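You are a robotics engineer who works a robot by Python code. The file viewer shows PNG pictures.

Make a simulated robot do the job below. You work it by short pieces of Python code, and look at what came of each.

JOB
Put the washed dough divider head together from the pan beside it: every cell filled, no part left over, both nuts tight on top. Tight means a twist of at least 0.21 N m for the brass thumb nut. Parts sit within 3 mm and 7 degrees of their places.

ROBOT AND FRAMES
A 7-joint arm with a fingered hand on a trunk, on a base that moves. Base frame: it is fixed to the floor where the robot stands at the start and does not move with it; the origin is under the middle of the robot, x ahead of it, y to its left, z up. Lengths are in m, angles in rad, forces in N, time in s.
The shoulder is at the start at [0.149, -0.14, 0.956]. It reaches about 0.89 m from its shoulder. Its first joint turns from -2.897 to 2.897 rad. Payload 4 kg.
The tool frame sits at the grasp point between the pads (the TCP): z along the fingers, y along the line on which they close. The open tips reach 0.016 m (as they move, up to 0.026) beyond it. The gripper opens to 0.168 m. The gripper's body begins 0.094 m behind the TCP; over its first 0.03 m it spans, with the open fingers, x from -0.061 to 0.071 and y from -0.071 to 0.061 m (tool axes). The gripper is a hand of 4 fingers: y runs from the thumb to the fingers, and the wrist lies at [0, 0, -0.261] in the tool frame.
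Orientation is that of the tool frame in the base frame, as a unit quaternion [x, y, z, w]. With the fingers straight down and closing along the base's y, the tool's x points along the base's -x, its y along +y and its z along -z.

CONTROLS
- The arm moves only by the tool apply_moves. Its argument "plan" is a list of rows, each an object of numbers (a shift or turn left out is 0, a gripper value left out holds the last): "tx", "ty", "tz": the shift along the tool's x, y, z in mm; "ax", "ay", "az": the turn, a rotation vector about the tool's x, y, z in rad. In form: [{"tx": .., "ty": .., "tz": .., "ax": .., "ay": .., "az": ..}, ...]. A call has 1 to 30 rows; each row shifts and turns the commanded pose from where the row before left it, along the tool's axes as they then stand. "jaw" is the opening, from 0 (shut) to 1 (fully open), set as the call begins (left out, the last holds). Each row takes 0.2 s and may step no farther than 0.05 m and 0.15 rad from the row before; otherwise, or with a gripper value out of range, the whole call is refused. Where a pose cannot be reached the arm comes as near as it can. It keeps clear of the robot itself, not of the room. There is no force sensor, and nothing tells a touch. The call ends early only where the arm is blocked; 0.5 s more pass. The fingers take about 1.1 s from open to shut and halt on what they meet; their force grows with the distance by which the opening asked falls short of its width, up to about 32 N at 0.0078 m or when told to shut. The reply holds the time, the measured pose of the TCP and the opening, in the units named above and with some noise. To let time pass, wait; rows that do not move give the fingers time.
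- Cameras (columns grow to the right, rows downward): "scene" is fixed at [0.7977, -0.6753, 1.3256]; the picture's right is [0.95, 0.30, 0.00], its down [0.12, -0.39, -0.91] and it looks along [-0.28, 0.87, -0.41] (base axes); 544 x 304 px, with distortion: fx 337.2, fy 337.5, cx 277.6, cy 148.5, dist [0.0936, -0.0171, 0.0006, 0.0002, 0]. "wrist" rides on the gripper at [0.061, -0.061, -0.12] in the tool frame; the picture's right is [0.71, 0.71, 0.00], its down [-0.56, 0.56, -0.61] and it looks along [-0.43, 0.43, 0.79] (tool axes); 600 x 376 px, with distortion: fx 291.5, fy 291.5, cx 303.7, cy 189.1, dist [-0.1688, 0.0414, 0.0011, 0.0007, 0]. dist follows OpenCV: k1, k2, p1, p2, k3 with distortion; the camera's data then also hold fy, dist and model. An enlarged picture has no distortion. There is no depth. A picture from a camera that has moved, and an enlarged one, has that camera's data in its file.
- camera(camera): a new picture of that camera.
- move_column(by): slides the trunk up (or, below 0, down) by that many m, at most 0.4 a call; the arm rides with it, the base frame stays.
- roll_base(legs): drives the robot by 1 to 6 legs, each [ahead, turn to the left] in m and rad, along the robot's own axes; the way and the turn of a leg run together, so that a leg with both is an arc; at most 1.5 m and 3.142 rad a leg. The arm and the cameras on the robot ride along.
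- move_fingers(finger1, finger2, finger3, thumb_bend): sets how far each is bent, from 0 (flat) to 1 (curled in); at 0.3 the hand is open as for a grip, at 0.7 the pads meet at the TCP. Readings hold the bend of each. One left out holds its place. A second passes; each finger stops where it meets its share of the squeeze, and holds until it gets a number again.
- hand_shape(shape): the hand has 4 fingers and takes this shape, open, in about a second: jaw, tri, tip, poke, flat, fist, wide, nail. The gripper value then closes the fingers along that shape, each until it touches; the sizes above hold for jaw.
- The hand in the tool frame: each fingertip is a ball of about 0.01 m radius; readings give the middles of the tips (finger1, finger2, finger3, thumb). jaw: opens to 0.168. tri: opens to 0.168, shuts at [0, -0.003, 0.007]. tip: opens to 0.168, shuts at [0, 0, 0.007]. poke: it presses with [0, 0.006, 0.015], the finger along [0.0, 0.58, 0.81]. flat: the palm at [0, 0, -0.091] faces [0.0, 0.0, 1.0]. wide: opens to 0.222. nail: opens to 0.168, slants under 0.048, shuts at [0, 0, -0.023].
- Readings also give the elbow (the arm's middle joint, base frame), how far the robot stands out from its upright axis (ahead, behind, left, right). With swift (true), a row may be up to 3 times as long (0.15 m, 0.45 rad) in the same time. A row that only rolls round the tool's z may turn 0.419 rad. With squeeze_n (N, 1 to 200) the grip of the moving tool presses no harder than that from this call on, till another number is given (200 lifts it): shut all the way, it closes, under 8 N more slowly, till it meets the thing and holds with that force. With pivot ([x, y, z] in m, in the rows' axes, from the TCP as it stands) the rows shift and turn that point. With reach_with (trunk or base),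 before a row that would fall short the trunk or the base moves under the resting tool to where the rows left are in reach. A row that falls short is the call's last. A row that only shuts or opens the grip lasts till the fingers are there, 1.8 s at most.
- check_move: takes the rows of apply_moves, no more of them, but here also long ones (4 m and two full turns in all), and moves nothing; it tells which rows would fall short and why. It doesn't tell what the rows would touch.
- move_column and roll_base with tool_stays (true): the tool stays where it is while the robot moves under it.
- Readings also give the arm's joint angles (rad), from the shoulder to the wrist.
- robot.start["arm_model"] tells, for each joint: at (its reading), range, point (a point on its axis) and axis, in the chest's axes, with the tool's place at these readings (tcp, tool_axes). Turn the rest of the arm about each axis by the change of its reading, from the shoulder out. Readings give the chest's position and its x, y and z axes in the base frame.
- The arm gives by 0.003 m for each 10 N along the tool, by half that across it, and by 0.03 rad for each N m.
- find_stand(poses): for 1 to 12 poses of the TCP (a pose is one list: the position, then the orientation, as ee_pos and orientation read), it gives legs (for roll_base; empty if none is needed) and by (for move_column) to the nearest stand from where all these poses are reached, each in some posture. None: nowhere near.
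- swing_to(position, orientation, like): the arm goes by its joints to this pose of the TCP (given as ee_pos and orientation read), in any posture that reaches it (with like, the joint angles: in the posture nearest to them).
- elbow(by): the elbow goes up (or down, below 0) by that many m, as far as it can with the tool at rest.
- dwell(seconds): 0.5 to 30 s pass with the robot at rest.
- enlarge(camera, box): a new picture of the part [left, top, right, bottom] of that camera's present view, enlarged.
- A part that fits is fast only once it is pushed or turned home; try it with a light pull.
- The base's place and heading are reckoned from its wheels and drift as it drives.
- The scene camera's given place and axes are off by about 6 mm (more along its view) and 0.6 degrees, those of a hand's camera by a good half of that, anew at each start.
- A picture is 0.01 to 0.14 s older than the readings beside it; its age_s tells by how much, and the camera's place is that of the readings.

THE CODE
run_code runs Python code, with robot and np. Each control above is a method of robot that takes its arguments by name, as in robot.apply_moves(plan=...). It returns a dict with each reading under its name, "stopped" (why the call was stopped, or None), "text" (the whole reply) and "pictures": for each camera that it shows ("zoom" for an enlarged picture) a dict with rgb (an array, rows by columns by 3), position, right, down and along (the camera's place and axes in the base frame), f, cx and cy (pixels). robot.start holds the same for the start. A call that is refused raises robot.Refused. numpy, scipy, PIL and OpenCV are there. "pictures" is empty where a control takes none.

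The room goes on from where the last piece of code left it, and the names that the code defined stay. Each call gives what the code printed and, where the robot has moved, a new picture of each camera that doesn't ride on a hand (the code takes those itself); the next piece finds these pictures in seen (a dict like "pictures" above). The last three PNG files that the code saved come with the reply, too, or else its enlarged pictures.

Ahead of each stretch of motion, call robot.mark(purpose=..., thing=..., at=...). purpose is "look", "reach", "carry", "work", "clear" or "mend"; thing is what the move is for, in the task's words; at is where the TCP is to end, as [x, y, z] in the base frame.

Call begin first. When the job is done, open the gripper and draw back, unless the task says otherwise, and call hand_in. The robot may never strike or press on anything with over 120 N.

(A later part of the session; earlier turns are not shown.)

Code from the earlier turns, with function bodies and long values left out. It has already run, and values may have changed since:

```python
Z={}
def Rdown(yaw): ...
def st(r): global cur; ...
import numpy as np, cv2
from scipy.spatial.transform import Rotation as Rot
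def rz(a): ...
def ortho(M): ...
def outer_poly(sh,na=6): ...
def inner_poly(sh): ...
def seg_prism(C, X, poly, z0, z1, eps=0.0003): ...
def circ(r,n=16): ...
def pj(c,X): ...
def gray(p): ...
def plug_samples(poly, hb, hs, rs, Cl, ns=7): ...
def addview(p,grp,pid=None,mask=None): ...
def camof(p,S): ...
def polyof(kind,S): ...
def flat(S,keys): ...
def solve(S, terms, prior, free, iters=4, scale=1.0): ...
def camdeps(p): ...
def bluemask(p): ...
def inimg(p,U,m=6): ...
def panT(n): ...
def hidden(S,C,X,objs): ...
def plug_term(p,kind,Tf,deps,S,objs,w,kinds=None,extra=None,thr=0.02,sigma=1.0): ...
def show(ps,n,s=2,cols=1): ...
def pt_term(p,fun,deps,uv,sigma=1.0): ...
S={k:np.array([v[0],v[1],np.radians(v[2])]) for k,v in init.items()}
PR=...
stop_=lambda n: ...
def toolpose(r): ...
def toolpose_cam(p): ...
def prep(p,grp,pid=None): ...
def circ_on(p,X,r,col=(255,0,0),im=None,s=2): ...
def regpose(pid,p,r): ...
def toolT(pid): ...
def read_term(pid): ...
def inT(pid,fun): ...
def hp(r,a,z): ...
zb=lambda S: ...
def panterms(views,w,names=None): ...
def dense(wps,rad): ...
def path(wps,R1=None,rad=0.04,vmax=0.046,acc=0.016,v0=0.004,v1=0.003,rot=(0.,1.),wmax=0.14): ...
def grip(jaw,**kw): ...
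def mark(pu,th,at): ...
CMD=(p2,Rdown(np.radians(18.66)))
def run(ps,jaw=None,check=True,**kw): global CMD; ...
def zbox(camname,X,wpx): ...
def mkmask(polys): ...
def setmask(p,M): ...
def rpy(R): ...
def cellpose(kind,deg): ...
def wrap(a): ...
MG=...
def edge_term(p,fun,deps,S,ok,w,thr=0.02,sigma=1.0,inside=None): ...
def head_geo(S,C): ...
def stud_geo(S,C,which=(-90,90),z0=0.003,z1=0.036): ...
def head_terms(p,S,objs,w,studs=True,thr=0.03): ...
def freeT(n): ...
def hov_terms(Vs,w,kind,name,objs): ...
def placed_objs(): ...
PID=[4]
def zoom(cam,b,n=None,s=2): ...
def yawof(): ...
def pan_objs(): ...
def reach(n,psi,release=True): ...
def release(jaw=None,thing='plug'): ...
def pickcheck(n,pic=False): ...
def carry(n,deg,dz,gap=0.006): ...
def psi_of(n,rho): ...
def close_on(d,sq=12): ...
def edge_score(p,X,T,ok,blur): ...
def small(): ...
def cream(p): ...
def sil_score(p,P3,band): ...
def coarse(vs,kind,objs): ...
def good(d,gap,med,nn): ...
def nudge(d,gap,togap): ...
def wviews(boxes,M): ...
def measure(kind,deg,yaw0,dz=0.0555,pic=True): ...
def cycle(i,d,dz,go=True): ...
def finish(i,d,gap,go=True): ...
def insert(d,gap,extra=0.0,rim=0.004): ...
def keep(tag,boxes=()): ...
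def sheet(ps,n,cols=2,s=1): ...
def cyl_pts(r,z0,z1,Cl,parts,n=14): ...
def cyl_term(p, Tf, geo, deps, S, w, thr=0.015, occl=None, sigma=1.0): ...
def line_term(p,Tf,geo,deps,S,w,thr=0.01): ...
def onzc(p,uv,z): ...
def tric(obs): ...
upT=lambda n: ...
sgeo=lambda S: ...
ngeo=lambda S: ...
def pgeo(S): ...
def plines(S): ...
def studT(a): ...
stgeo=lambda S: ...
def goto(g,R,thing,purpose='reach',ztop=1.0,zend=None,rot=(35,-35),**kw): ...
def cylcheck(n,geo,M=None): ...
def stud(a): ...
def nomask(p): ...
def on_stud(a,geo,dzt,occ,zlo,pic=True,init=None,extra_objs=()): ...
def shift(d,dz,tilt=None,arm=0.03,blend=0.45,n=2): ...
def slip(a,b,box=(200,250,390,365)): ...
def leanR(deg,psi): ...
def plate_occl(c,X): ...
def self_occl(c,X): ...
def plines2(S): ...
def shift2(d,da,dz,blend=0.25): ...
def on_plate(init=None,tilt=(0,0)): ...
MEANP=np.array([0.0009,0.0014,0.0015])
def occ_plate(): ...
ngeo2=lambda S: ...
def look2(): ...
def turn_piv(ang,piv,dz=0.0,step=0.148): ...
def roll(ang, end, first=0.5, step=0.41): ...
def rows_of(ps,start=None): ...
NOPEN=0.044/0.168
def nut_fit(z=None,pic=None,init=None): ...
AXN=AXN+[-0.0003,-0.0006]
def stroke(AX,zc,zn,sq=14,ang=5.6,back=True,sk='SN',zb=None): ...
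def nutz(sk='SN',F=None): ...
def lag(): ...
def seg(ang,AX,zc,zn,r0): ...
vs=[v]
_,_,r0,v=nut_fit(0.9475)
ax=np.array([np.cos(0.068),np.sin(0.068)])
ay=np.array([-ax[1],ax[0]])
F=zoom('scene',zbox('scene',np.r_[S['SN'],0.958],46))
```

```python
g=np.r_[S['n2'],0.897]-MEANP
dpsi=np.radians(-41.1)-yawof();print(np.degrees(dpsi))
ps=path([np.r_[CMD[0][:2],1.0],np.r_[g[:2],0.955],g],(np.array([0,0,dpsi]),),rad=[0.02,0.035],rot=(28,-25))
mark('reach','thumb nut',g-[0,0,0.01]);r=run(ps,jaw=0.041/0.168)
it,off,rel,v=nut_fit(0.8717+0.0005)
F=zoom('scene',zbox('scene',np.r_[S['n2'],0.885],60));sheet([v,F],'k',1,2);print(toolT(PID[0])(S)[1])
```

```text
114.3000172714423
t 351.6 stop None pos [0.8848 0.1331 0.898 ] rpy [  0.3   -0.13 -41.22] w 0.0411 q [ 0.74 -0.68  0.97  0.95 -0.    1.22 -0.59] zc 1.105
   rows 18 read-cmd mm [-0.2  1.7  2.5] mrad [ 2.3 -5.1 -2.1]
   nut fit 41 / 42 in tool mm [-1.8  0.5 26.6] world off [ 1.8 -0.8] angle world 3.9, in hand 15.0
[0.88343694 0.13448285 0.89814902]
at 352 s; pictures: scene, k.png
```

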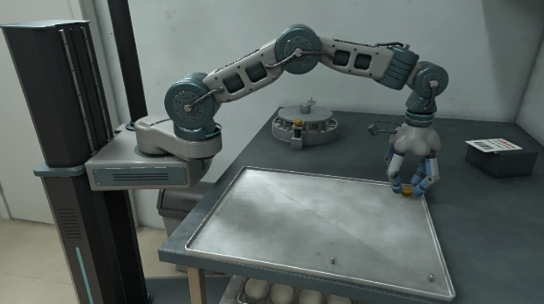

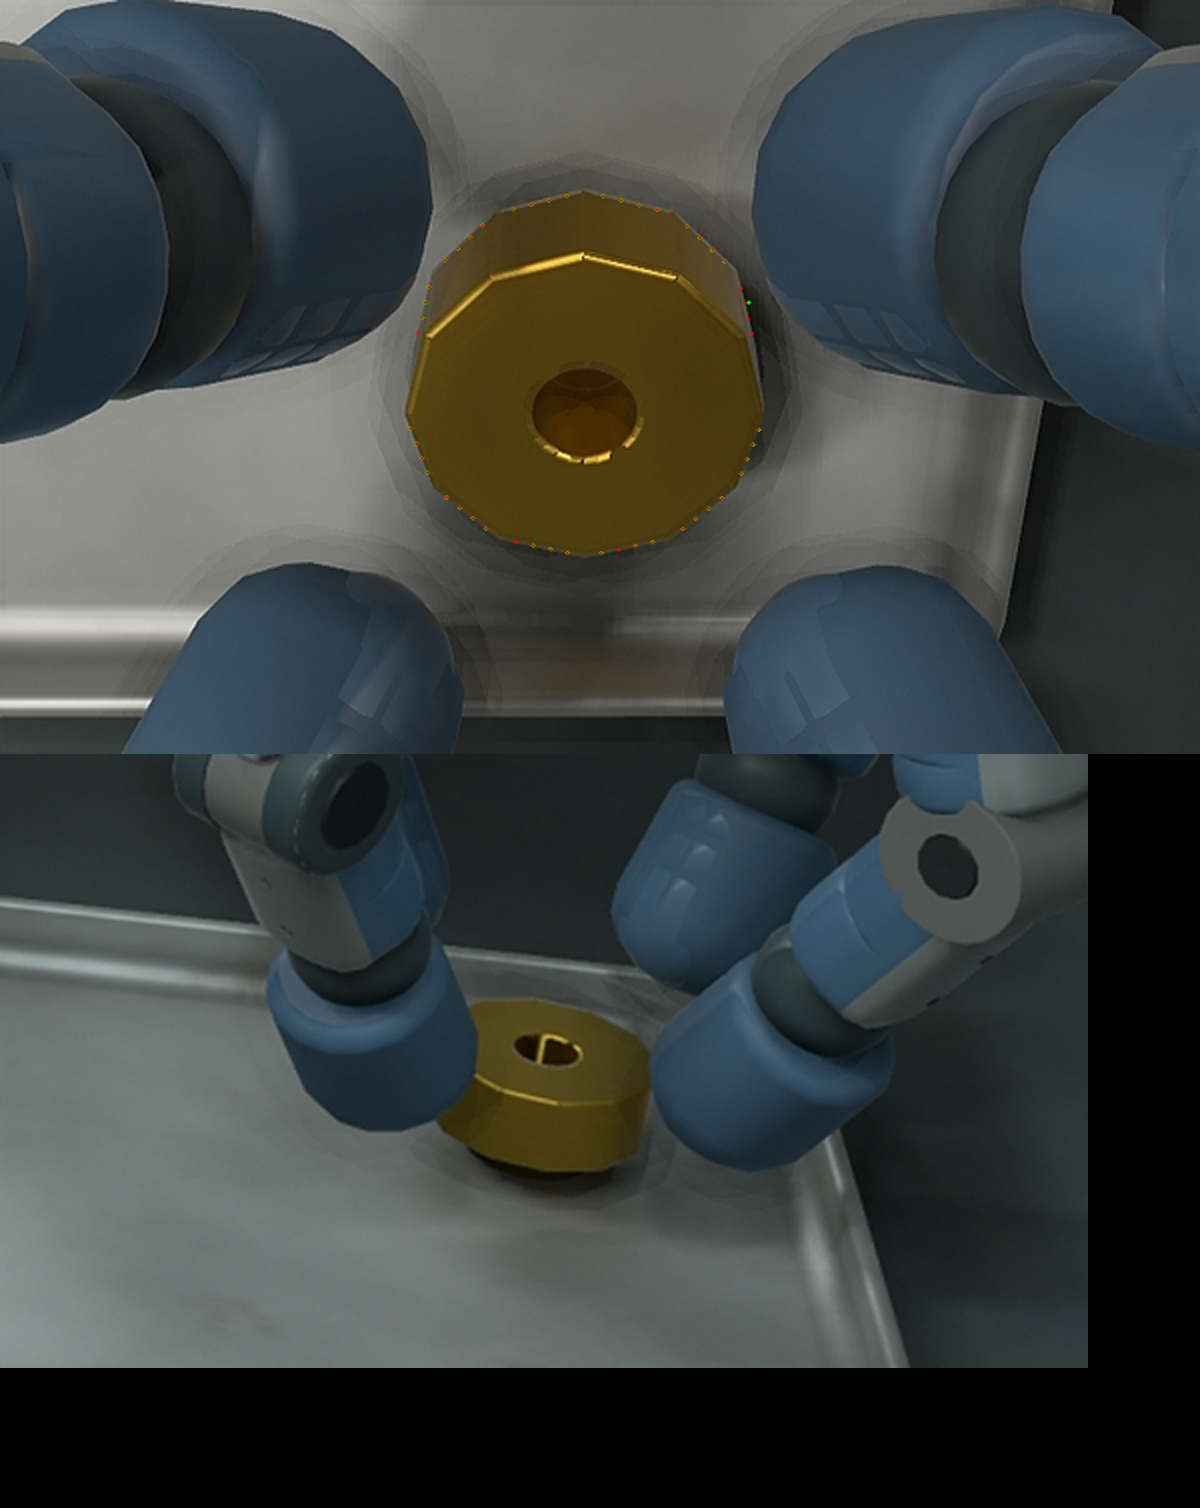

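```python
p0,Rq=CMD;q=p0+[0.0013,-0.0009,0]
r=run([(q-[0,0,z],Rq) for z in (0.004,0.010,0.013)],check=False)
it,off,rel,v=nut_fit(0.8717+0.0005)
if it[2]<0.0148 and np.hypot(*off)<0.0025:
    r=grip(0,squeeze_n=10);it,off,rel,v2=nut_fit(0.8717+0.0005)
    F=zoom('scene',zbox('scene',np.r_[S['n2'],0.885],60));sheet([v,v2,F],'k',2,1)
```

```text
t 352.6 stop None pos [0.887  0.1318 0.8848] rpy [  0.3   -0.13 -41.22] w 0.0411 q [ 0.74 -0.66  1.    0.94  0.    1.19 -0.6 ] zc 1.105
   rows 3 read-cmd mm [0.7 1.3 2.3] mrad [ 2.3 -5.1 -2.1]
   nut fit 38 / 38 in tool mm [ 1.9  0.5 13.7] world off [-1.   1.6] angle world 3.8, in hand 15.1
t 353.7 stop None pos [0.8868 0.1318 0.885 ] rpy [  0.3   -0.13 -41.22] w 0.0251 q [ 0.74 -0.66  1.    0.95  0.    1.19 -0.6 ] zc 1.105
   tips [[24.6, 0.8, 6.9], [0.6, 22.9, 6.6], [-20.6, -0.2, 6.5], [0.1, -21.9, 6.9]]
   nut fit 17 / 17 in tool mm [ 1.8  0.6 13.5] world off [-0.9  1.6] angle world 4.4, in hand 15.7
at 354 s; pictures: scene, k.png
```

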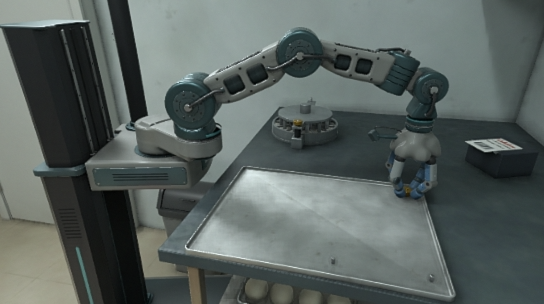

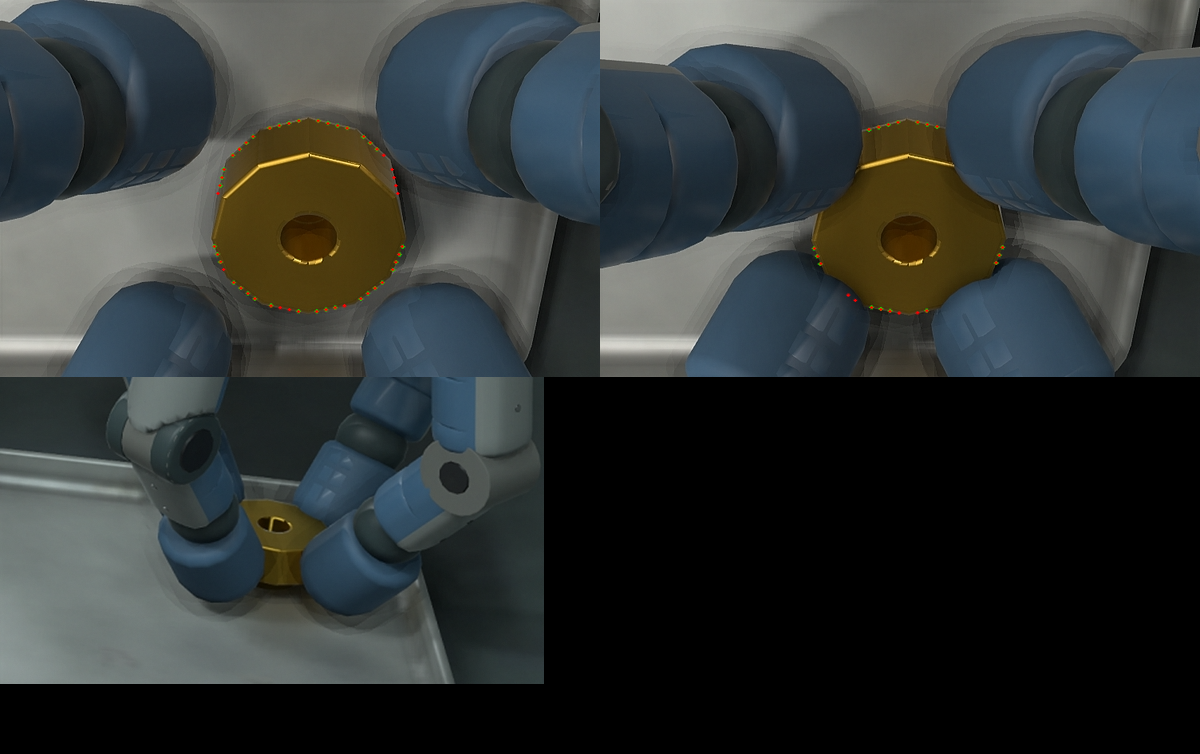

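```python
p0,Rq=CMD;mark('carry','thumb nut',np.r_[S['SF'],0.965])
r=run([(p0+[0,0,z],Rq) for z in (0.006,0.016,0.028)],check=False)
it2,off,rel,v=nut_fit(cur['ee_pos'][2]-0.0135,init=it);print((np.array(r['fingertips'])*1000).round(1).tolist())
if abs(it2[2]-it[2])<0.0015 and np.linalg.norm(np.array(r['fingertips'])[:,:2],axis=1).mean()>0.0205:
    Rg=Rdown(np.radians(138));g=np.r_[S['SF']-Rg.apply(it2)[:2],0.9645+0.005+0.0135]-[0.0015,0.0005,0.003];p0=CMD[0]
    ps=path([np.r_[p0[:2]+(g[:2]-p0[:2])*0.3,1.003],np.r_[g[:2],1.003],g],(np.array([0,0,np.radians(138)-yawof()]),),rad=[0.08,0.018],rot=(0.0,0.985),v0=0.012)
    r=run(ps);print((np.array(r['fingertips'])*1000).round(1).tolist())
    it3,off,rel,v2=nut_fit(cur['ee_pos'][2]-0.0135,init=it2)
    F=zoom('scene',zbox('scene',np.r_[S['SF'],0.968],46));w=zoom('wrist',[256,70,356,170]);sheet([v,v2,F,w],'k',2,1)
```

```text
t 354.9 stop None pos [0.8878 0.1307 0.9119] rpy [ -0.08   0.21 -41.11] w 0.0252 q [ 0.72 -0.64  0.96  0.92  0.    1.26 -0.6 ] zc 1.105
   rows 3 read-cmd mm [1.5 0.2 1.4] mrad [ 1.4  3.7 -0.2]
   nut fit 16 / 16 in tool mm [ 1.7  0.6 13.5] world off [-0.9  1.6] angle world 4.8, in hand 15.9
[[23.8, 0.4, 6.2], [0.2, 22.2, 7.1], [-20.6, -0.2, 6.5], [-0.6, -21.0, 6.3]]
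t 360.4 stop None pos [0.5288 0.6408 0.9843] rpy [-1.1000e-01 -4.0000e-02  1.3806e+02] w 0.0252 q [-0.08 -0.87  1.02  0.54 -0.15  1.58 -2.56] zc 1.101
   rows 25 read-cmd mm [-0.3  2.5  4.3] mrad [ 1.9 -0.7  1. ]
[[23.8, 0.4, 6.2], [0.9, 21.6, 5.9], [-20.6, -0.2, 6.5], [-0.6, -21.0, 6.3]]
   nut fit 13 / 13 in tool mm [ 1.6  0.8 13.6] world off [ 0.6 -1.7] angle world 4.8, in hand 16.9
at 360 s; pictures: scene, k.png
```

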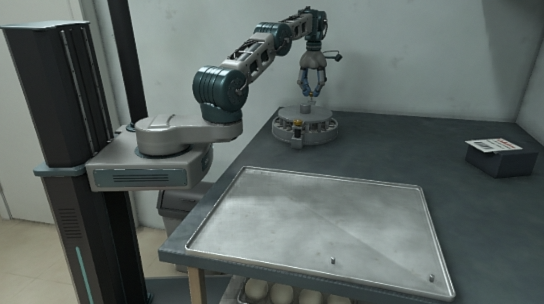

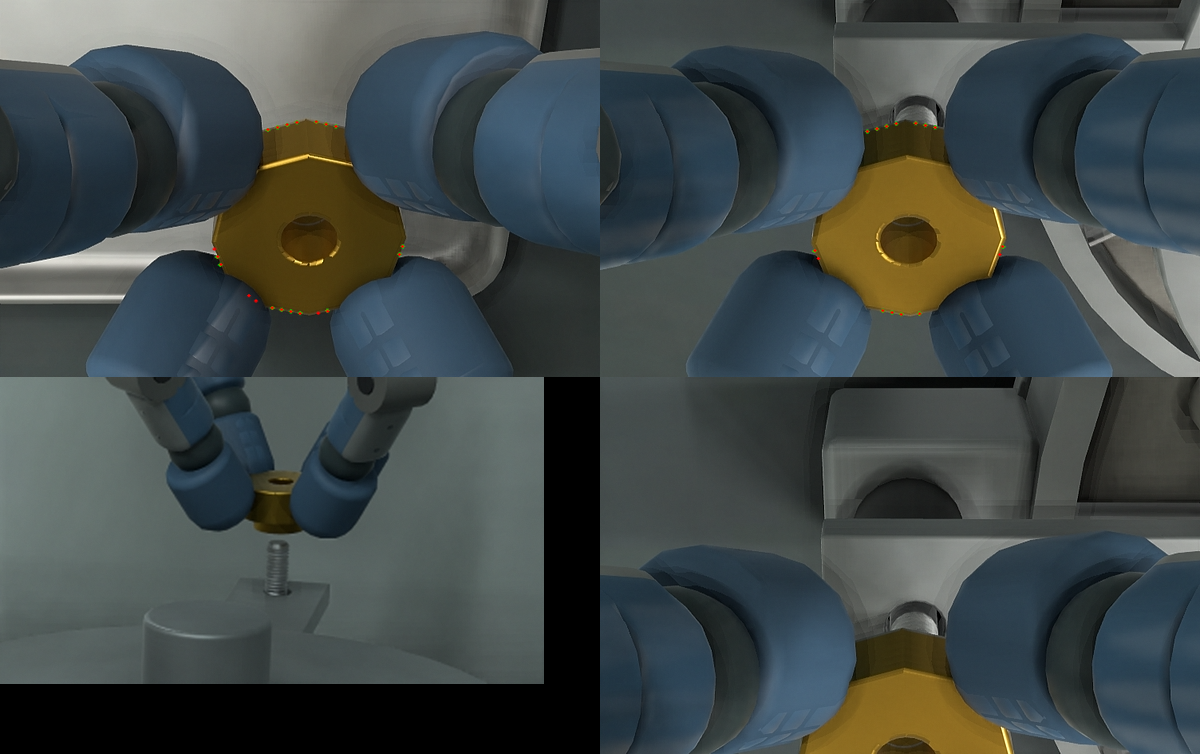

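```python
def nut_on_stud(sk,it):
    it,off,rel,v=nut_fit(cur['ee_pos'][2]-0.0135,init=it);pid=PID[0];key='pose%d'%pid
    V=[setmask(prep(zoom('wrist',b),'wrist',pid),MG) for b in ([270,80,340,140],[0,0,280,175],[320,0,600,175])];V[0]['mask']=bluemask(V[0])
    F=prep(zoom('scene',zbox('scene',np.r_[S[sk],0.966],46)),'scene')
    pr={**PR,key:(np.zeros(6),[.001]*3+[.003]*3)}
    R,p=toolT(pid)(S);S['H']=np.r_[p+R@it,0,0,0];pr['H']=(S['H'].copy(),[.003,.003,.003,.005,.005,1e-4])
    def tie(S):
        R,p=toolT(pid)(S);e=R.T@(S['H'][:3]-p)-it;ray_=np.array([-.34,.34,.877]);return np.r_[(e-ray_*(e@ray_))/0.0001,e@ray_/0.0012]
    def occl(c,X):
        th=S['H'][:3];return seg_prism(c[1]-th,X-th,circ(.0155),.003,.015)|seg_prism(c[1]-th,X-th,circ(.0095),-.0005,.004)
    for w in (14,9,6,4,3):
        t=[]
        for x in V+[F]: x['dbg']=[]
        for x in V[1:]:
            c=camof(x,S);X,T,I,K=head_geo(S,c[1])
            t.append(edge_term(x,lambda S,c:head_geo(S,c[1])[:2],[],S,(K>0)&~plate_occl(c,X),min(w,5),0.03,1.0,I))
        q=nomask(F);ww=max(3,w*.5)
        t.append(cyl_term(q,freeT('H'),lambda S:[(0.0086,0,0.0036,'sb'),(0.0042,0,0.0152,'fn')],['H'],S,ww))
        for x,w_ in ((V[0],w),(q,ww)): t.append(cyl_term(x,lambda S:(np.eye(3),np.r_[S[sk],0]),lambda S:[(S['hr'][4],0.9468,0.956,'s'),(S['hr'][4],0.9475,0.9635,'s')],[],S,w_,occl=occl))
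        t=[x for x in t if x]
        r_,sd=solve(S,t+[read_term(pid),(tie,[key,'H'])],pr,[key,'H'],iters=2,scale=max(1.5,w/4))
    R,p=toolT(pid)(S);H=S['H'];d=S[sk]-H[:2];gap=H[2]-S['hz'][3]
    print('   to stud',(d*1000).round(2),'gap',round(gap*1000,1),'sd',(sd['H'][:3]*1000).round(2),'true-cmd',((p-CMD[0])*1000).round(1),'in tool',(R.T@(H[:3]-p)*1000).round(1))
    sheet([V[0],F,V[1],V[2]],'m',2,1);return d,gap,it
d,gap,it=nut_on_stud('SF',it3)
```

```text
nut fit 13 / 13 in tool mm [ 1.6  0.8 13.6] world off [ 0.6 -1.7] angle world 4.9, in hand 17.0
   to stud [ 0.4  -1.51] gap 6.7 sd [0.22 0.2  0.11] true-cmd [1.1 2.1 4.5] in tool [ 1.8  0.7 13.2]
at 360 s; pictures: m.png
```

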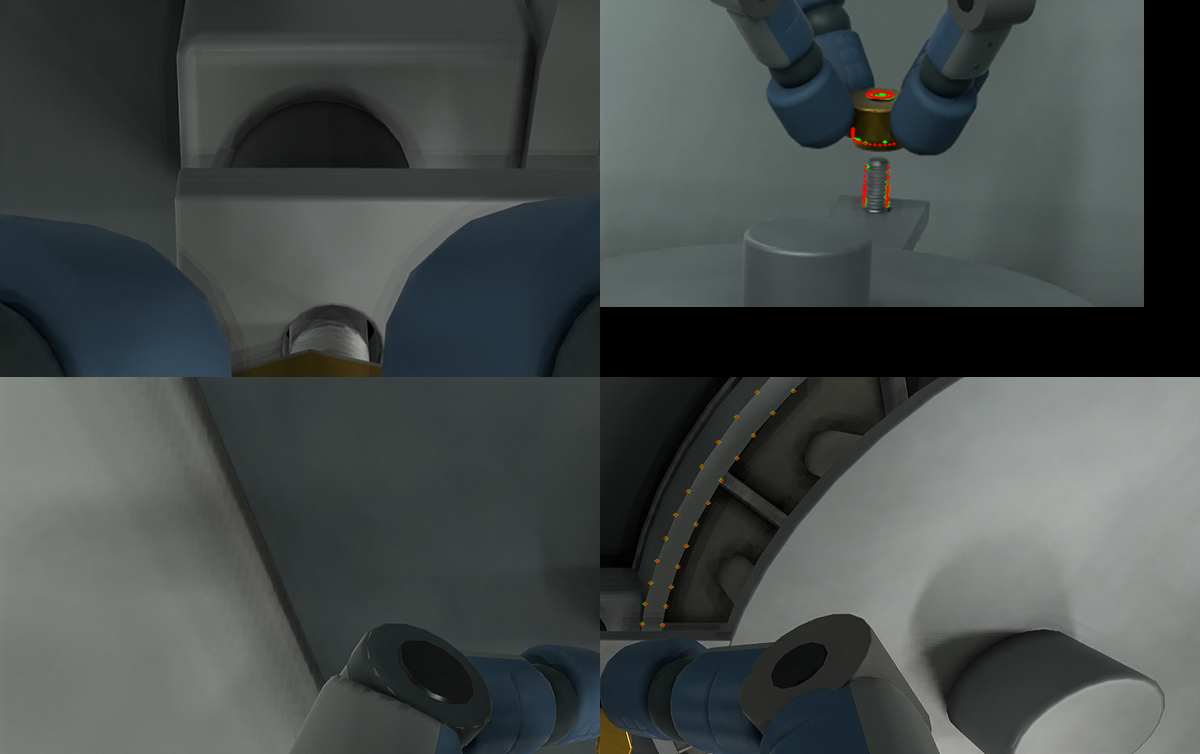

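```python
MEANH=np.array([0.0013,0.0012,0.003])
shift(d,0.0025,blend=0.3)
d,gap,it=nut_on_stud('SF',it)
```

```text
t 361.4 stop None pos [0.5307 0.6402 0.9811] rpy [-1.100e-01 -4.000e-02  1.378e+02] w 0.0258 q [-0.05 -0.89  1.03  0.53 -0.15  1.57 -2.55] zc 1.101
   rows 2 read-cmd mm [1.3 3.2 3.6] mrad [ 1.9 -0.7 -3.5]
   nut fit 12 / 12 in tool mm [ 1.5  0.7 13.4] world off [ 0.7 -1.6] angle world 4.1, in hand 16.2
   to stud [-0.36  0.74] gap 1.6 sd [0.18 0.2  0.1 ] true-cmd [2.2 1.  2.9] in tool [ 1.2  1.  14.3]
at 361 s; pictures: scene, m.png
```

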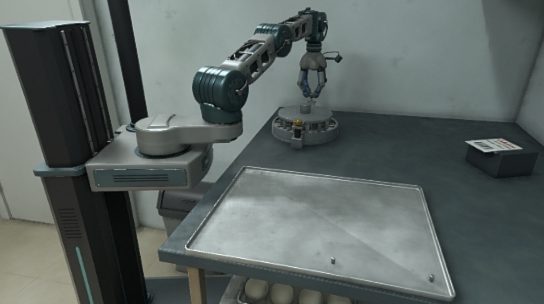

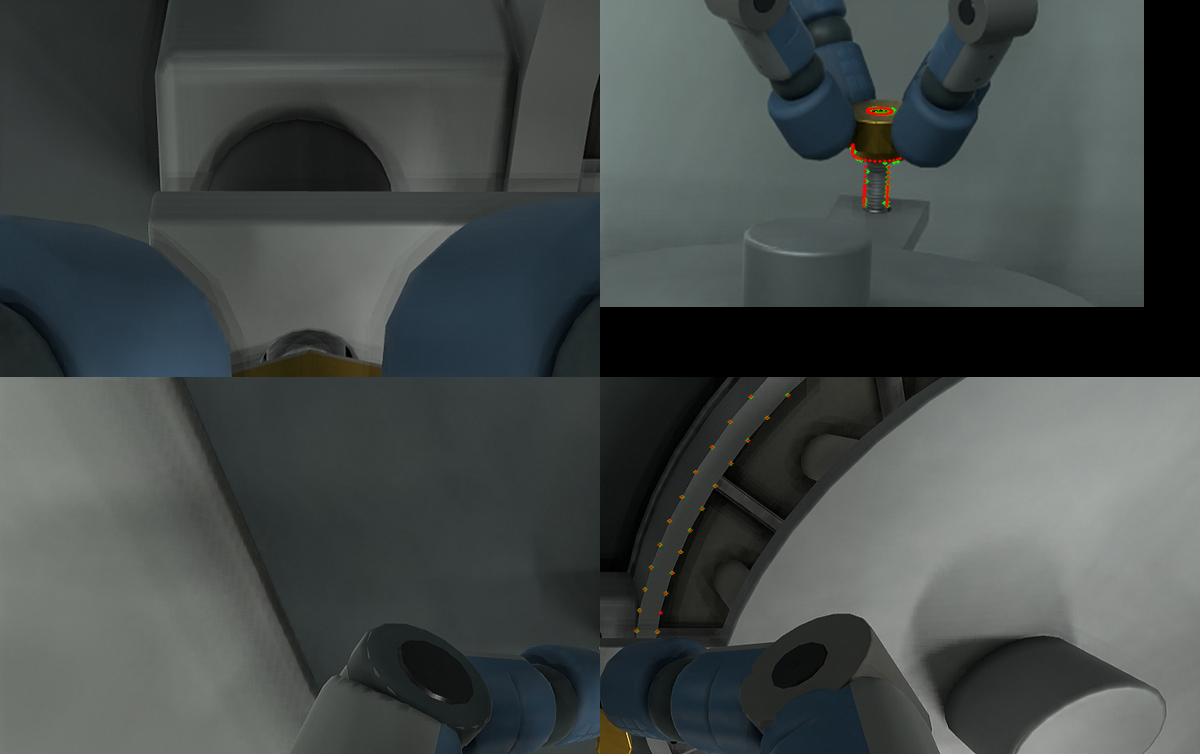

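```python
p0,Rq=CMD;q=p0+[-0.0003,0.0005,0];z0=cur['ee_pos'][2]
r=run([(q-[0,0,z],Rq) for z in (0.001,0.0035,0.0065)],check=False);print('sank',z0-r['ee_pos'][2])
it4,off,rel,v=nut_fit(cur['ee_pos'][2]-0.0135,init=it);z,F=nutz('SF');sheet([v,F],'k',2,1)
```

```text
t 362.5 stop None pos [0.53   0.6403 0.9735] rpy [-1.100e-01 -4.000e-02  1.378e+02] w 0.0256 q [-0.04 -0.88  1.08  0.49 -0.29  1.57 -2.43] zc 1.105
   rows 3 read-cmd mm [0.9 2.8 2.5] mrad [ 1.9 -0.7 -3.5]
sank 0.00759999999999994
   nut fit 14 / 14 in tool mm [ 1.5  0.9 13.7] world off [ 0.5 -1.7] angle world 4.9, in hand 17.0
   by its top: hub bottom z 0.9595  over the plate 12.84 mm
at 363 s; pictures: scene, k.png
```

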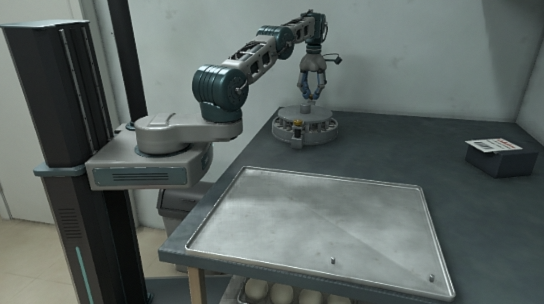

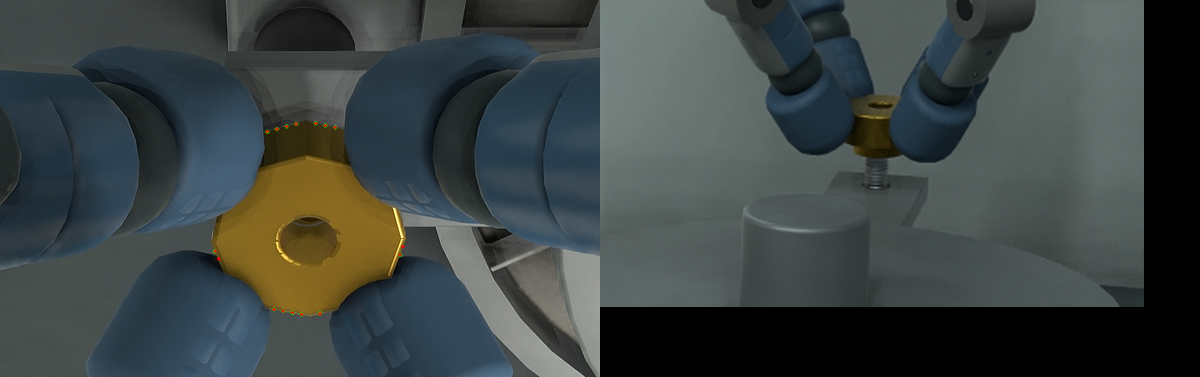

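```python
p0,Rq=CMD;z0=cur['ee_pos'][2];mark('work','thumb nut',np.r_[S['SF'],0.965])
r=run([(p0-[0,0,z],Rq) for z in (0.004,0.0075)],check=False);print('sank',z0-r['ee_pos'][2]);z,F=nutz('SF')
for ang in (5.3,5.2,5.1,5.0,4.8):
    t=robot.check_move(plan=rows_of(roll(ang,CMD[0])))['text'];print(ang,t[:120].split('fingertips')[0])
```

```text
t 363.5 stop None pos [0.5313 0.6402 0.9676] rpy [-1.100e-01 -4.000e-02  1.378e+02] w 0.0257 q [-0.02 -0.91  1.1   0.46 -0.3   1.57 -2.42] zc 1.105
   rows 2 read-cmd mm [2.2 2.7 4.1] mrad [ 1.9 -0.7 -3.5]
sank 0.005900000000000016
   by its top: hub bottom z 0.9529  over the plate 6.19 mm
5.3 every row is in reach

5.2 every row is in reach

5.1 every row is in reach

5.0 every row is in reach

4.8 every row is in reach
at 363 s; pictures: scene, 774_zoom.png
```

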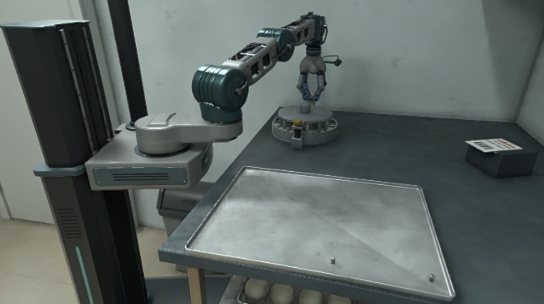

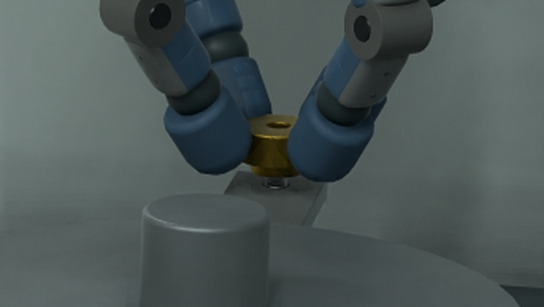

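```python
piv=np.array([0.0015,0.0009,0]);ang=5.2
A=[0.14,0.25]+[(ang-0.78)/12]*12+[0.25,0.14]
rows=[dict(az=float(a)) for a in A];rows[0]['tz']=0.5;rows[-1]['tz']=0.5
p0,R0c=CMD;c=p0+R0c.apply(piv);Rn=Rot.from_rotvec([0,0,-ang])*R0c;end=(c-Rn.apply(piv)-[0,0,0.001],Rn)
try:
    r=robot.apply_moves(plan=rows,pivot=[float(x) for x in piv]);CMD=end;st(r);print((np.array(r['ee_pos'])-CMD[0])*1000,(np.array(r['fingertips'])*1000).round(1).tolist())
    it5,off,rel,v=nut_fit(cur['ee_pos'][2]-0.0135,init=it4);z,F=nutz('SF');sheet([v,F],'k',2,1)
except robot.Refused as e: print('refused',e)
```

```text
t 367.2 stop None pos [0.5279 0.6364 0.9669] rpy [-4.0000e-02 -2.3000e-01 -1.5983e+02] w 0.0256 q [-0.24 -0.68  0.84  0.96 -0.02  1.35  2.48] zc 1.105
[-0.04254905  0.2164839   4.4       ] [[23.8, 0.4, 6.2], [0.9, 21.6, 5.9], [-20.6, -0.2, 6.5], [0.2, -21.1, 7.1]]
   nut fit 15 / 15 in tool mm [ 1.4  0.6 13.3] world off [ 1.5 -0.1] angle world 9.0, in hand 18.8
   by its top: hub bottom z nan  over the plate nan mm
at 367 s; pictures: scene, k.png
```

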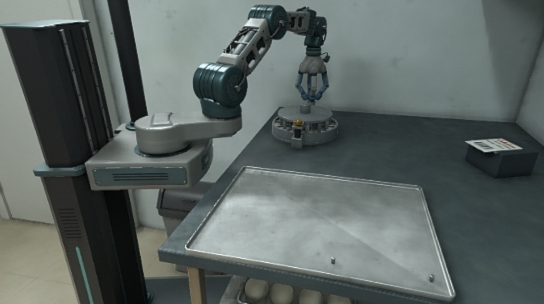

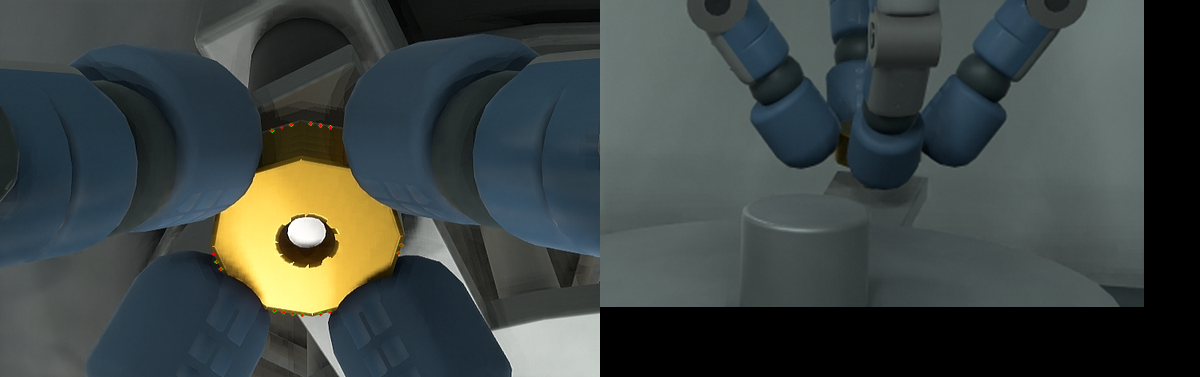

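```python
AXF=np.array([0.5298,0.6360])
grip(NOPEN);run(roll(-5.2,np.r_[AXF,0.9608]))
z,F=nutz('SF');it,off,rel,v=nut_fit(z-0.0013);sheet([v,F],'k',2,1)
```

```text
t 368.2 stop None pos [0.5282 0.6361 0.9667] rpy [  -0.17   -0.32 -159.72] w 0.0441 q [-0.24 -0.68  0.84  0.96 -0.02  1.35  2.48] zc 1.105
   tips [[31.2, 0.2, 6.3], [0.3, 31.4, 7.5], [-30.8, -0.2, 7.0], [0.3, -32.4, 7.5]]
t 371.4 stop None pos [0.5303 0.637  0.9636] rpy [-7.0000e-02 -1.5000e-01  1.3853e+02] w 0.0434 q [-0.06 -0.9   0.98  0.7  -0.01  1.46 -2.69] zc 1.105
   rows 14 read-cmd mm [0.5 1.  2.8] mrad [2.6 1.2 9.2]
   by its top: hub bottom z 0.9521  over the plate 5.39 mm
   nut fit 44 / 44 in tool mm [-1.4  0.2 12.1] world off [-1.2  0.7] angle world 9.0, in hand 20.7
at 371 s; pictures: scene, k.png
```

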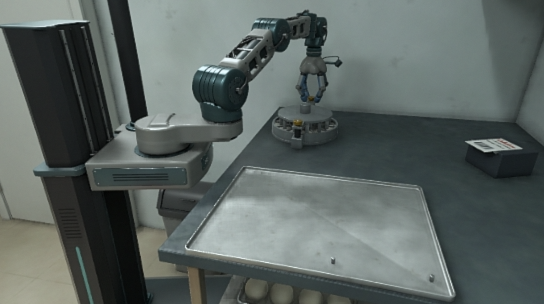

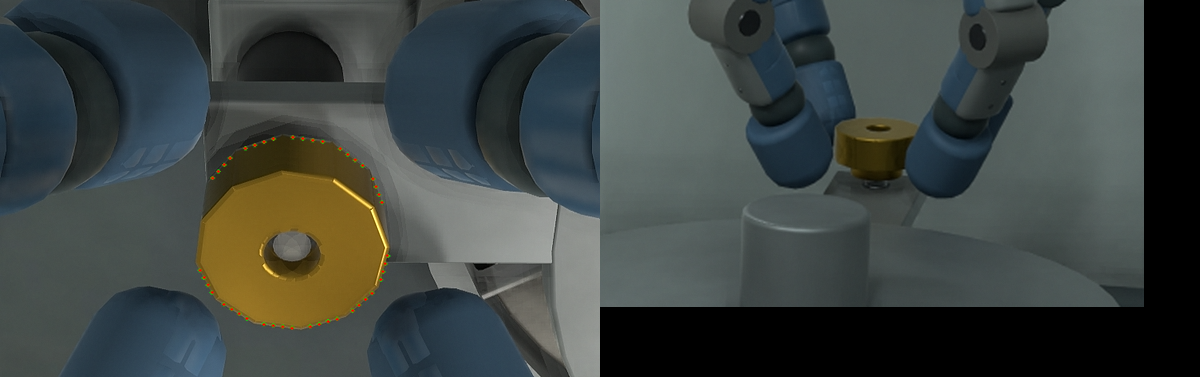

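```python
AXF=AXF+[-0.0005,0.0004]
def stroke(AX,zc,zn,ang,back,sk,sq=14):
    r=grip(0,squeeze_n=sq);_,_,r0,v0=nut_fit(zn)
    r=run(roll(ang,np.r_[AX,zc]));_,_,r1,v1=nut_fit(zn-0.0011);print('   slip',round((r1-r0+15)%30-15,1),'lag',lag())
    grip(NOPEN);run(roll(-back,np.r_[AX,zc-0.0003]));z,F=nutz(sk);return z,v1,F
ims=[]
for ang,back,zc in ((5.5,5.65,0.9602),(5.65,5.65,0.9595),(5.65,5.65,0.959)):
    zp=z;z,v1,F=stroke(AXF,zc,z-0.0013,ang,back,'SF');ims+=[v1,F]
    if not 0.0007<zp-z<0.0016: print('check');break
sheet(ims[-4:],'k',2,1)
```

```text
t 372.8 stop None pos [0.5305 0.6371 0.9636] rpy [  0.     0.   138.16] w 0.0226 q [-0.06 -0.9   0.98  0.7  -0.01  1.46 -2.69] zc 1.105
   tips [[20.6, 0.8, 6.7], [0.2, 22.5, 6.9], [-23.0, -0.4, 6.6], [0.8, -21.0, 7.4]]
   nut fit 12 / 12 in tool mm [-1.6  0.5 12.4] world off [-1.5  0.7] angle world 9.0, in hand 21.0
t 376.2 stop None pos [0.531  0.638  0.9622] rpy [-1.2000e-01 -1.1000e-01 -1.7759e+02] w 0.0223 q [-0.26 -0.66  0.83  0.98 -0.    1.34  2.78] zc 1.105
   rows 15 read-cmd mm [1.7 1.6 2. ] mrad [ 1.9  2.  -8.2]
   nut fit 12 / 12 in tool mm [-0.9  0.6 11.8] world off [-0.9 -0.6] angle world 23.8, in hand 21.3
   slip 0.3 lag (np.float64(-8.2), np.float64(-6.7))
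t 377.4 stop None pos [0.5302 0.6382 0.9633] rpy [ 0.0000e+00  1.1000e-01 -1.7714e+02] w 0.0455 q [-0.26 -0.66  0.83  0.98 -0.    1.34  2.77] zc 1.105
   tips [[31.8, 0.8, 5.8], [0.0, 32.0, 6.5], [-30.5, -0.3, 6.3], [0.1, -31.9, 6.5]]
t 381.0 stop None pos [0.5305 0.6381 0.9637] rpy [  0.     0.   147.01] w 0.0451 q [-0.04 -0.92  1.02  0.65  0.01  1.48 -2.85] zc 1.108
   rows 16 read-cmd mm [1.2 1.7 3.8] mrad [0.  0.  7.2]
   by its top: hub bottom z 0.9509  over the plate 4.22 mm
t 382.3 stop None pos [0.5309 0.6381 0.9633] rpy [1.1000e-01 3.0000e-02 1.4665e+02] w 0.0253 q [-0.04 -0.92  1.02  0.65  0.01  1.48 -2.85] zc 1.108
   tips [[20.3, -0.5, 5.8], [0.2, 20.9, 6.5], [-20.9, -0.1, 6.4], [0.5, -21.3, 6.4]]
   nut fit 11 / 12 in tool mm [-0.4  0.6 12. ] world off [-0.7 -0.3] angle world 25.0, in hand 28.4
t 386.1 stop None pos [0.5304 0.6376 0.9622] rpy [ 1.1000e-01 -1.2000e-01 -1.7736e+02] w 0.025 q [-0.24 -0.69  0.85  0.96 -0.01  1.34  2.78] zc 1.107
   rows 16 read-cmd mm [1.1 1.2 2.7] mrad [-2.   1.9 -4.2]
   nut fit 11 / 12 in tool mm [-0.   0.3 10.6] world off [-0.  -0.3] angle world 2.5, in hand 29.9
   slip 1.5 lag (np.float64(-4.2), np.float64(-3.7))
t 387.2 stop None pos [0.5305 0.6372 0.9642] rpy [-0.0000e+00 -1.1000e-01 -1.7725e+02] w 0.0452 q [-0.24 -0.69  0.85  0.96 -0.    1.34  2.78] zc 1.107
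   tips [[30.6, -0.5, 5.9], [0.9, 31.9, 7.0], [-31.4, 0.3, 5.4], [-0.1, -32.1, 5.7]]
t 390.9 stop None pos [0.5305 0.6378 0.963 ] rpy [1.100e-01 3.000e-02 1.469e+02] w 0.0454 q [-0.04 -0.92  1.02  0.64 -0.01  1.48 -2.83] zc 1.107
   rows 16 read-cmd mm [1.2 1.4 3.8] mrad [-1.9  0.6  5.3]
   by its top: hub bottom z 0.9500  over the plate 3.27 mm
t 392.3 stop None pos [0.5306 0.6377 0.9627] rpy [1.1000e-01 3.0000e-02 1.4676e+02] w 0.0264 q [-0.04 -0.92  1.02  0.64 -0.01  1.48 -2.83] zc 1.107
   tips [[21.2, -0.2, 6.0], [-0.1, 21.8, 5.8], [-21.5, -0.2, 6.1], [-0.3, -21.1, 5.7]]
   nut fit 13 / 13 in tool mm [-0.5  0.5 12.4] world off [-0.7 -0.2] angle world 4.6, in hand 7.9
t 395.9 stop None pos [0.5312 0.6371 0.9608] rpy [ 1.1000e-01 -0.0000e+00 -1.7736e+02] w 0.0255 q [-0.22 -0.71  0.86  0.94  0.    1.35  2.78] zc 1.105
   rows 16 read-cmd mm [1.9 0.7 1.8] mrad [-2.  -0.1 -4.2]
   nut fit 13 / 15 in tool mm [-0.2  0.3 11.9] world off [-0.2 -0.4] angle world 14.0, in hand 11.4
   slip 3.5 lag (np.float64(-4.2), np.float64(-5.5))
t 397.0 stop None pos [0.5296 0.638  0.9629] rpy [ 1.1000e-01 -0.0000e+00 -1.7702e+02] w 0.0459 q [-0.22 -0.71  0.85  0.94  0.    1.35  2.77] zc 1.105
   tips [[32.3, -0.1, 5.7], [-0.5, 31.6, 6.3], [-31.5, 0.4, 6.9], [-0.1, -31.5, 6.4]]
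t 400.7 stop None pos [0.5308 0.6378 0.9627] rpy [  0.18  -0.19 146.65] w 0.0456 q [-0.06 -0.9   1.    0.66 -0.03  1.48 -2.82] zc 1.102
   rows 16 read-cmd mm [1.5 1.4 4. ] mrad [-0.8  4.4  0.9]
   by its top: hub bottom z 0.9495  over the plate 2.79 mm
check
at 401 s; pictures: scene, k.png
```

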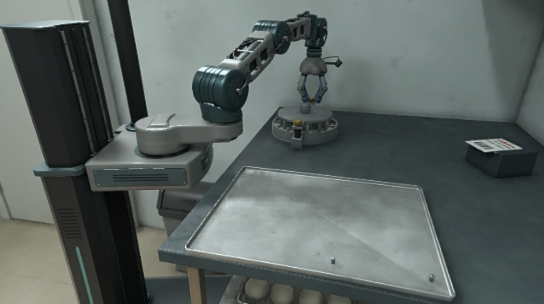

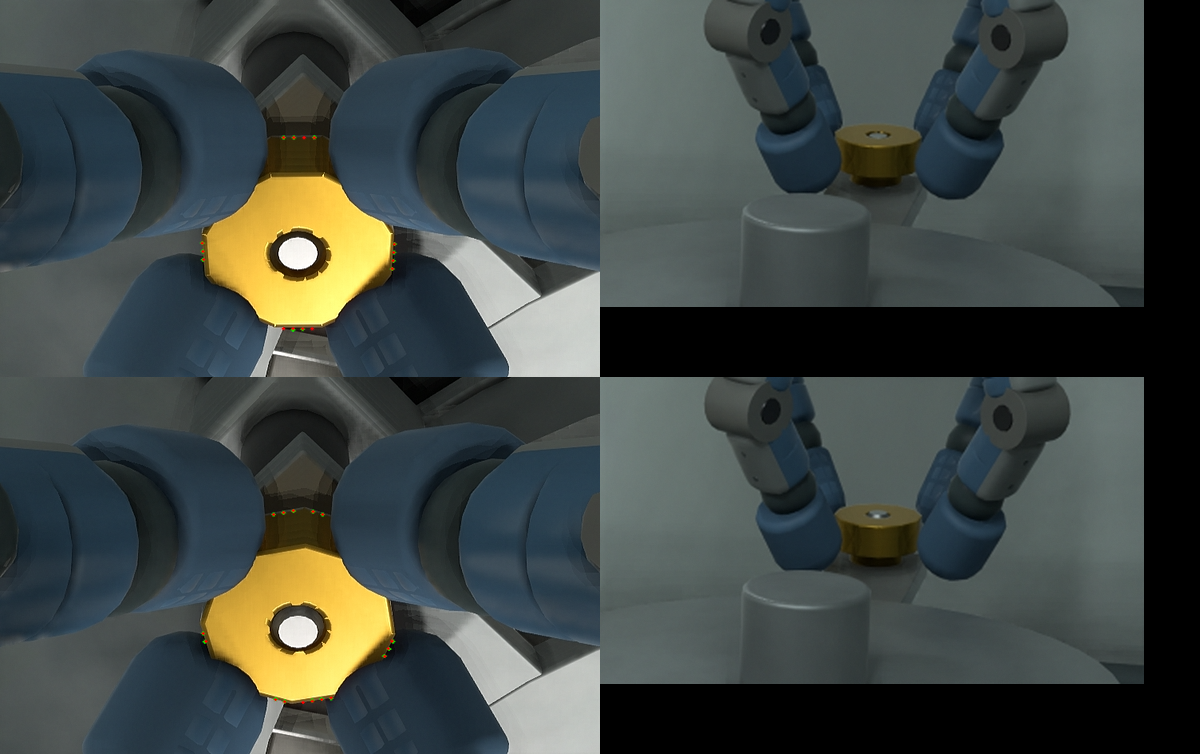

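```python
import inspect
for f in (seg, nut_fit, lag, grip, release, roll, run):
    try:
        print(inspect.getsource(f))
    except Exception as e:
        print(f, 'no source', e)
print(CMD[0], np.degrees(yawof()) if True else None)
print({k:v for k,v in cur.items() if k not in ('pictures','text')})
```

```text
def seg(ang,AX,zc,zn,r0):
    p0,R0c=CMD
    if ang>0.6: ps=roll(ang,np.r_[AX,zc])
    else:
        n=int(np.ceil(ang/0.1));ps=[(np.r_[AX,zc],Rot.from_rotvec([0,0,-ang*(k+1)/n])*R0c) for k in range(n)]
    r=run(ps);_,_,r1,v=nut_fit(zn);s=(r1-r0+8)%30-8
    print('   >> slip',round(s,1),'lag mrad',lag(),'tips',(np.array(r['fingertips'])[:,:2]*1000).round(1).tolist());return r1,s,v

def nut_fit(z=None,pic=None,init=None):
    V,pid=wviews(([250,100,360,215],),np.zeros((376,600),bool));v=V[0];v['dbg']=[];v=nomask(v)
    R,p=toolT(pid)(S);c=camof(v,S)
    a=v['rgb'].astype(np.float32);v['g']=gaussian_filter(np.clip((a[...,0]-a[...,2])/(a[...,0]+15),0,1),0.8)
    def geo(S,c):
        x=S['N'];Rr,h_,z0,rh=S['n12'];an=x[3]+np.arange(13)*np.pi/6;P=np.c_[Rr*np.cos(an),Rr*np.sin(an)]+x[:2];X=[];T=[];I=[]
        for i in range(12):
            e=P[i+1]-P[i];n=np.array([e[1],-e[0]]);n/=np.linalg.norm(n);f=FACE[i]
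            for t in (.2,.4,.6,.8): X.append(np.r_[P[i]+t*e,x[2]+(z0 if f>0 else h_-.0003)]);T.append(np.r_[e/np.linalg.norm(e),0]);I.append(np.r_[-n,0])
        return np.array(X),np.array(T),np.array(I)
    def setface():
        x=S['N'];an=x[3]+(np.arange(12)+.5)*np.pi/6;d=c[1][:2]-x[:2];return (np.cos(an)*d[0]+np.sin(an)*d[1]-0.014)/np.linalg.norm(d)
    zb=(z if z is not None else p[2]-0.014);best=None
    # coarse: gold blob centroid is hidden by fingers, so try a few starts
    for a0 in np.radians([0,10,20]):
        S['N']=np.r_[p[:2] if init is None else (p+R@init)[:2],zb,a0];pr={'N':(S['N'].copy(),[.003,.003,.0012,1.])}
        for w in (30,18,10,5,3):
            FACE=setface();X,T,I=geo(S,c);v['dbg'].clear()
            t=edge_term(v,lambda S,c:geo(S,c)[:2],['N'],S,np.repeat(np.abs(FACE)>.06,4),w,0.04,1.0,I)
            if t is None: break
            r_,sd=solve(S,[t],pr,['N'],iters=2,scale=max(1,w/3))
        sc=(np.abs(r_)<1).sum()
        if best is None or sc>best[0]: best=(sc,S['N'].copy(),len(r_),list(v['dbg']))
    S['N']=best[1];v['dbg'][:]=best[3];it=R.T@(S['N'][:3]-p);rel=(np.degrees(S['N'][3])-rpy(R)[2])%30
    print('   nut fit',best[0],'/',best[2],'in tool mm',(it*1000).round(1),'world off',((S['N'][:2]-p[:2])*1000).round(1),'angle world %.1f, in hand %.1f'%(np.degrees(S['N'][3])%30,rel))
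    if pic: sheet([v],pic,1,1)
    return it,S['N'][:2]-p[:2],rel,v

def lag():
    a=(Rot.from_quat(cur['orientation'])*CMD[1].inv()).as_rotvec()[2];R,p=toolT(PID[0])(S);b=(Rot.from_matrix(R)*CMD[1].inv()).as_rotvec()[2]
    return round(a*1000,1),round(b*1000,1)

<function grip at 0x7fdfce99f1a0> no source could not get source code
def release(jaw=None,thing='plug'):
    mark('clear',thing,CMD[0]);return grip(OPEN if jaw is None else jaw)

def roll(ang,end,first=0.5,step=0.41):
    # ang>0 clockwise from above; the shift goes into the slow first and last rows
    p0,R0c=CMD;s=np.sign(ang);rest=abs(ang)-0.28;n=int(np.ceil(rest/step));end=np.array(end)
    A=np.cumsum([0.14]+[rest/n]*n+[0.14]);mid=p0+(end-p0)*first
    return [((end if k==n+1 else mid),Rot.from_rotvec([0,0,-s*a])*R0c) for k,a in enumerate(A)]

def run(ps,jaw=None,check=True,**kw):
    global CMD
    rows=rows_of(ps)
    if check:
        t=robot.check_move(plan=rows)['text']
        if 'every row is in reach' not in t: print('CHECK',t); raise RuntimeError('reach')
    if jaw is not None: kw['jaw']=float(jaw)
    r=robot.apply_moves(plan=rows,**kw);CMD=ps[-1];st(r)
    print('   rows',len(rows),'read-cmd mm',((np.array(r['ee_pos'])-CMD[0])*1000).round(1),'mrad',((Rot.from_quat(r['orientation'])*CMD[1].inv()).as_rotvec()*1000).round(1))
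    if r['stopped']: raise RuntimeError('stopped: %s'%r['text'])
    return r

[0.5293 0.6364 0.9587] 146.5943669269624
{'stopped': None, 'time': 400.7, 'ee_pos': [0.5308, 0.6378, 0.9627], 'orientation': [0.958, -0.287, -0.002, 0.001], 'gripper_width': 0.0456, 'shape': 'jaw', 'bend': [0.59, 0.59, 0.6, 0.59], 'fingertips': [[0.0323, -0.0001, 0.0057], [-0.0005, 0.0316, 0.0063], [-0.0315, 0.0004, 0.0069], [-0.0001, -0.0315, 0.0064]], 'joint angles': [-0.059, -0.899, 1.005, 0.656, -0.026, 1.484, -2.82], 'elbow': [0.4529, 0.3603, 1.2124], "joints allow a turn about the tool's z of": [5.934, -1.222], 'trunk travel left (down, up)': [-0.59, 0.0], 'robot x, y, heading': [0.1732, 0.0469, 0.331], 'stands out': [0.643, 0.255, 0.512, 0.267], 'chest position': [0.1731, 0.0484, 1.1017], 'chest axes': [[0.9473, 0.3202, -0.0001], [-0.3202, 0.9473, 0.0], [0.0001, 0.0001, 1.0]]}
at 401 s; pictures: none, as the robot has not moved
```

```python
mark('work','thumb nut',np.r_[AXF,0.959])
grip(0,squeeze_n=14)
_,_,r0,v=nut_fit(0.948)
print(lag())
r0,s,v=seg(3.0,AXF,0.959,0.9475,r0)
print(cur['joint angles'][6])
sheet([v],'a',1,1)
```

```text
t 402.0 stop None pos [0.5298 0.6378 0.9622] rpy [ 2.5000e-01 -4.0000e-02  1.4639e+02] w 0.0264 q [-0.06 -0.9   1.    0.66 -0.02  1.48 -2.82] zc 1.102
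   tips [[22.5, 0.3, 5.7], [-0.3, 21.3, 7.4], [-22.5, -0.2, 6.7], [-0.3, -22.7, 6.1]]
   nut fit 11 / 11 in tool mm [-0.1  0.6 12.6] world off [-0.4 -0.5] angle world 14.0, in hand 17.4
(np.float64(-3.5), np.float64(-1.0))
t 404.4 stop None pos [0.5303 0.6362 0.9621] rpy [  0.2    0.16 -25.54] w 0.0264 q [-0.1  -0.86  0.94  0.79  0.    1.41  0.15] zc 1.106
   rows 9 read-cmd mm [ 1.  -0.2  3.1] mrad [ 4.3  1.1 -4.4]
   nut fit 12 / 12 in tool mm [-0.3  0.2 12.9] world off [0.4 0.2] angle world 27.7, in hand 23.2
   >> slip 5.8 lag mrad (np.float64(-4.4), np.float64(-3.6)) tips [[22.5, 0.3], [-0.1, 21.3], [-21.3, 0.0], [-0.2, -20.5]]
0.152
at 404 s; pictures: scene, a.png
```

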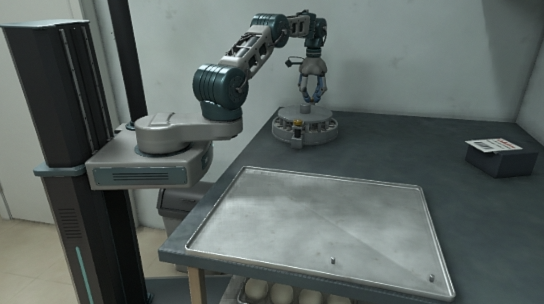

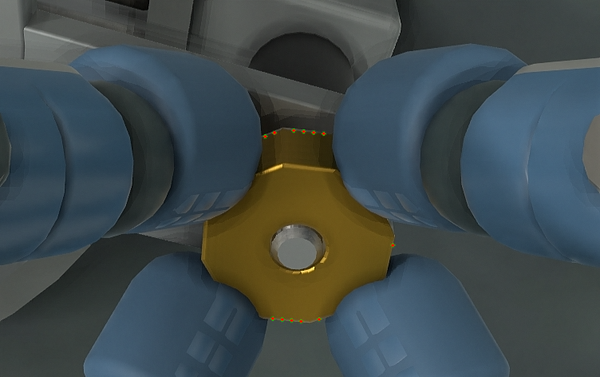

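```python
r0,s,v=seg(0.8,AXF,0.9585,0.9475,r0)
print(cur['joint angles'][6])
sheet([v],'a',1,1)
```

```text
t 405.7 stop None pos [0.5302 0.6362 0.962 ] rpy [ 7.00e-02 -9.00e-02 -7.12e+01] w 0.0266 q [-0.13 -0.82  0.92  0.83  0.01  1.4   0.94] zc 1.104
   rows 4 read-cmd mm [ 0.9 -0.2  3.5] mrad [-1.2 -1.6 -1.1]
   nut fit 13 / 13 in tool mm [-0.2  0.3 12.9] world off [ 0.4 -0.1] angle world 12.6, in hand 23.8
   >> slip 0.6 lag mrad (np.float64(-1.1), np.float64(-2.1)) tips [[21.0, 0.0], [-0.1, 21.3], [-21.3, 0.0], [-0.2, -20.5]]
0.939
at 406 s; pictures: scene, a.png
```

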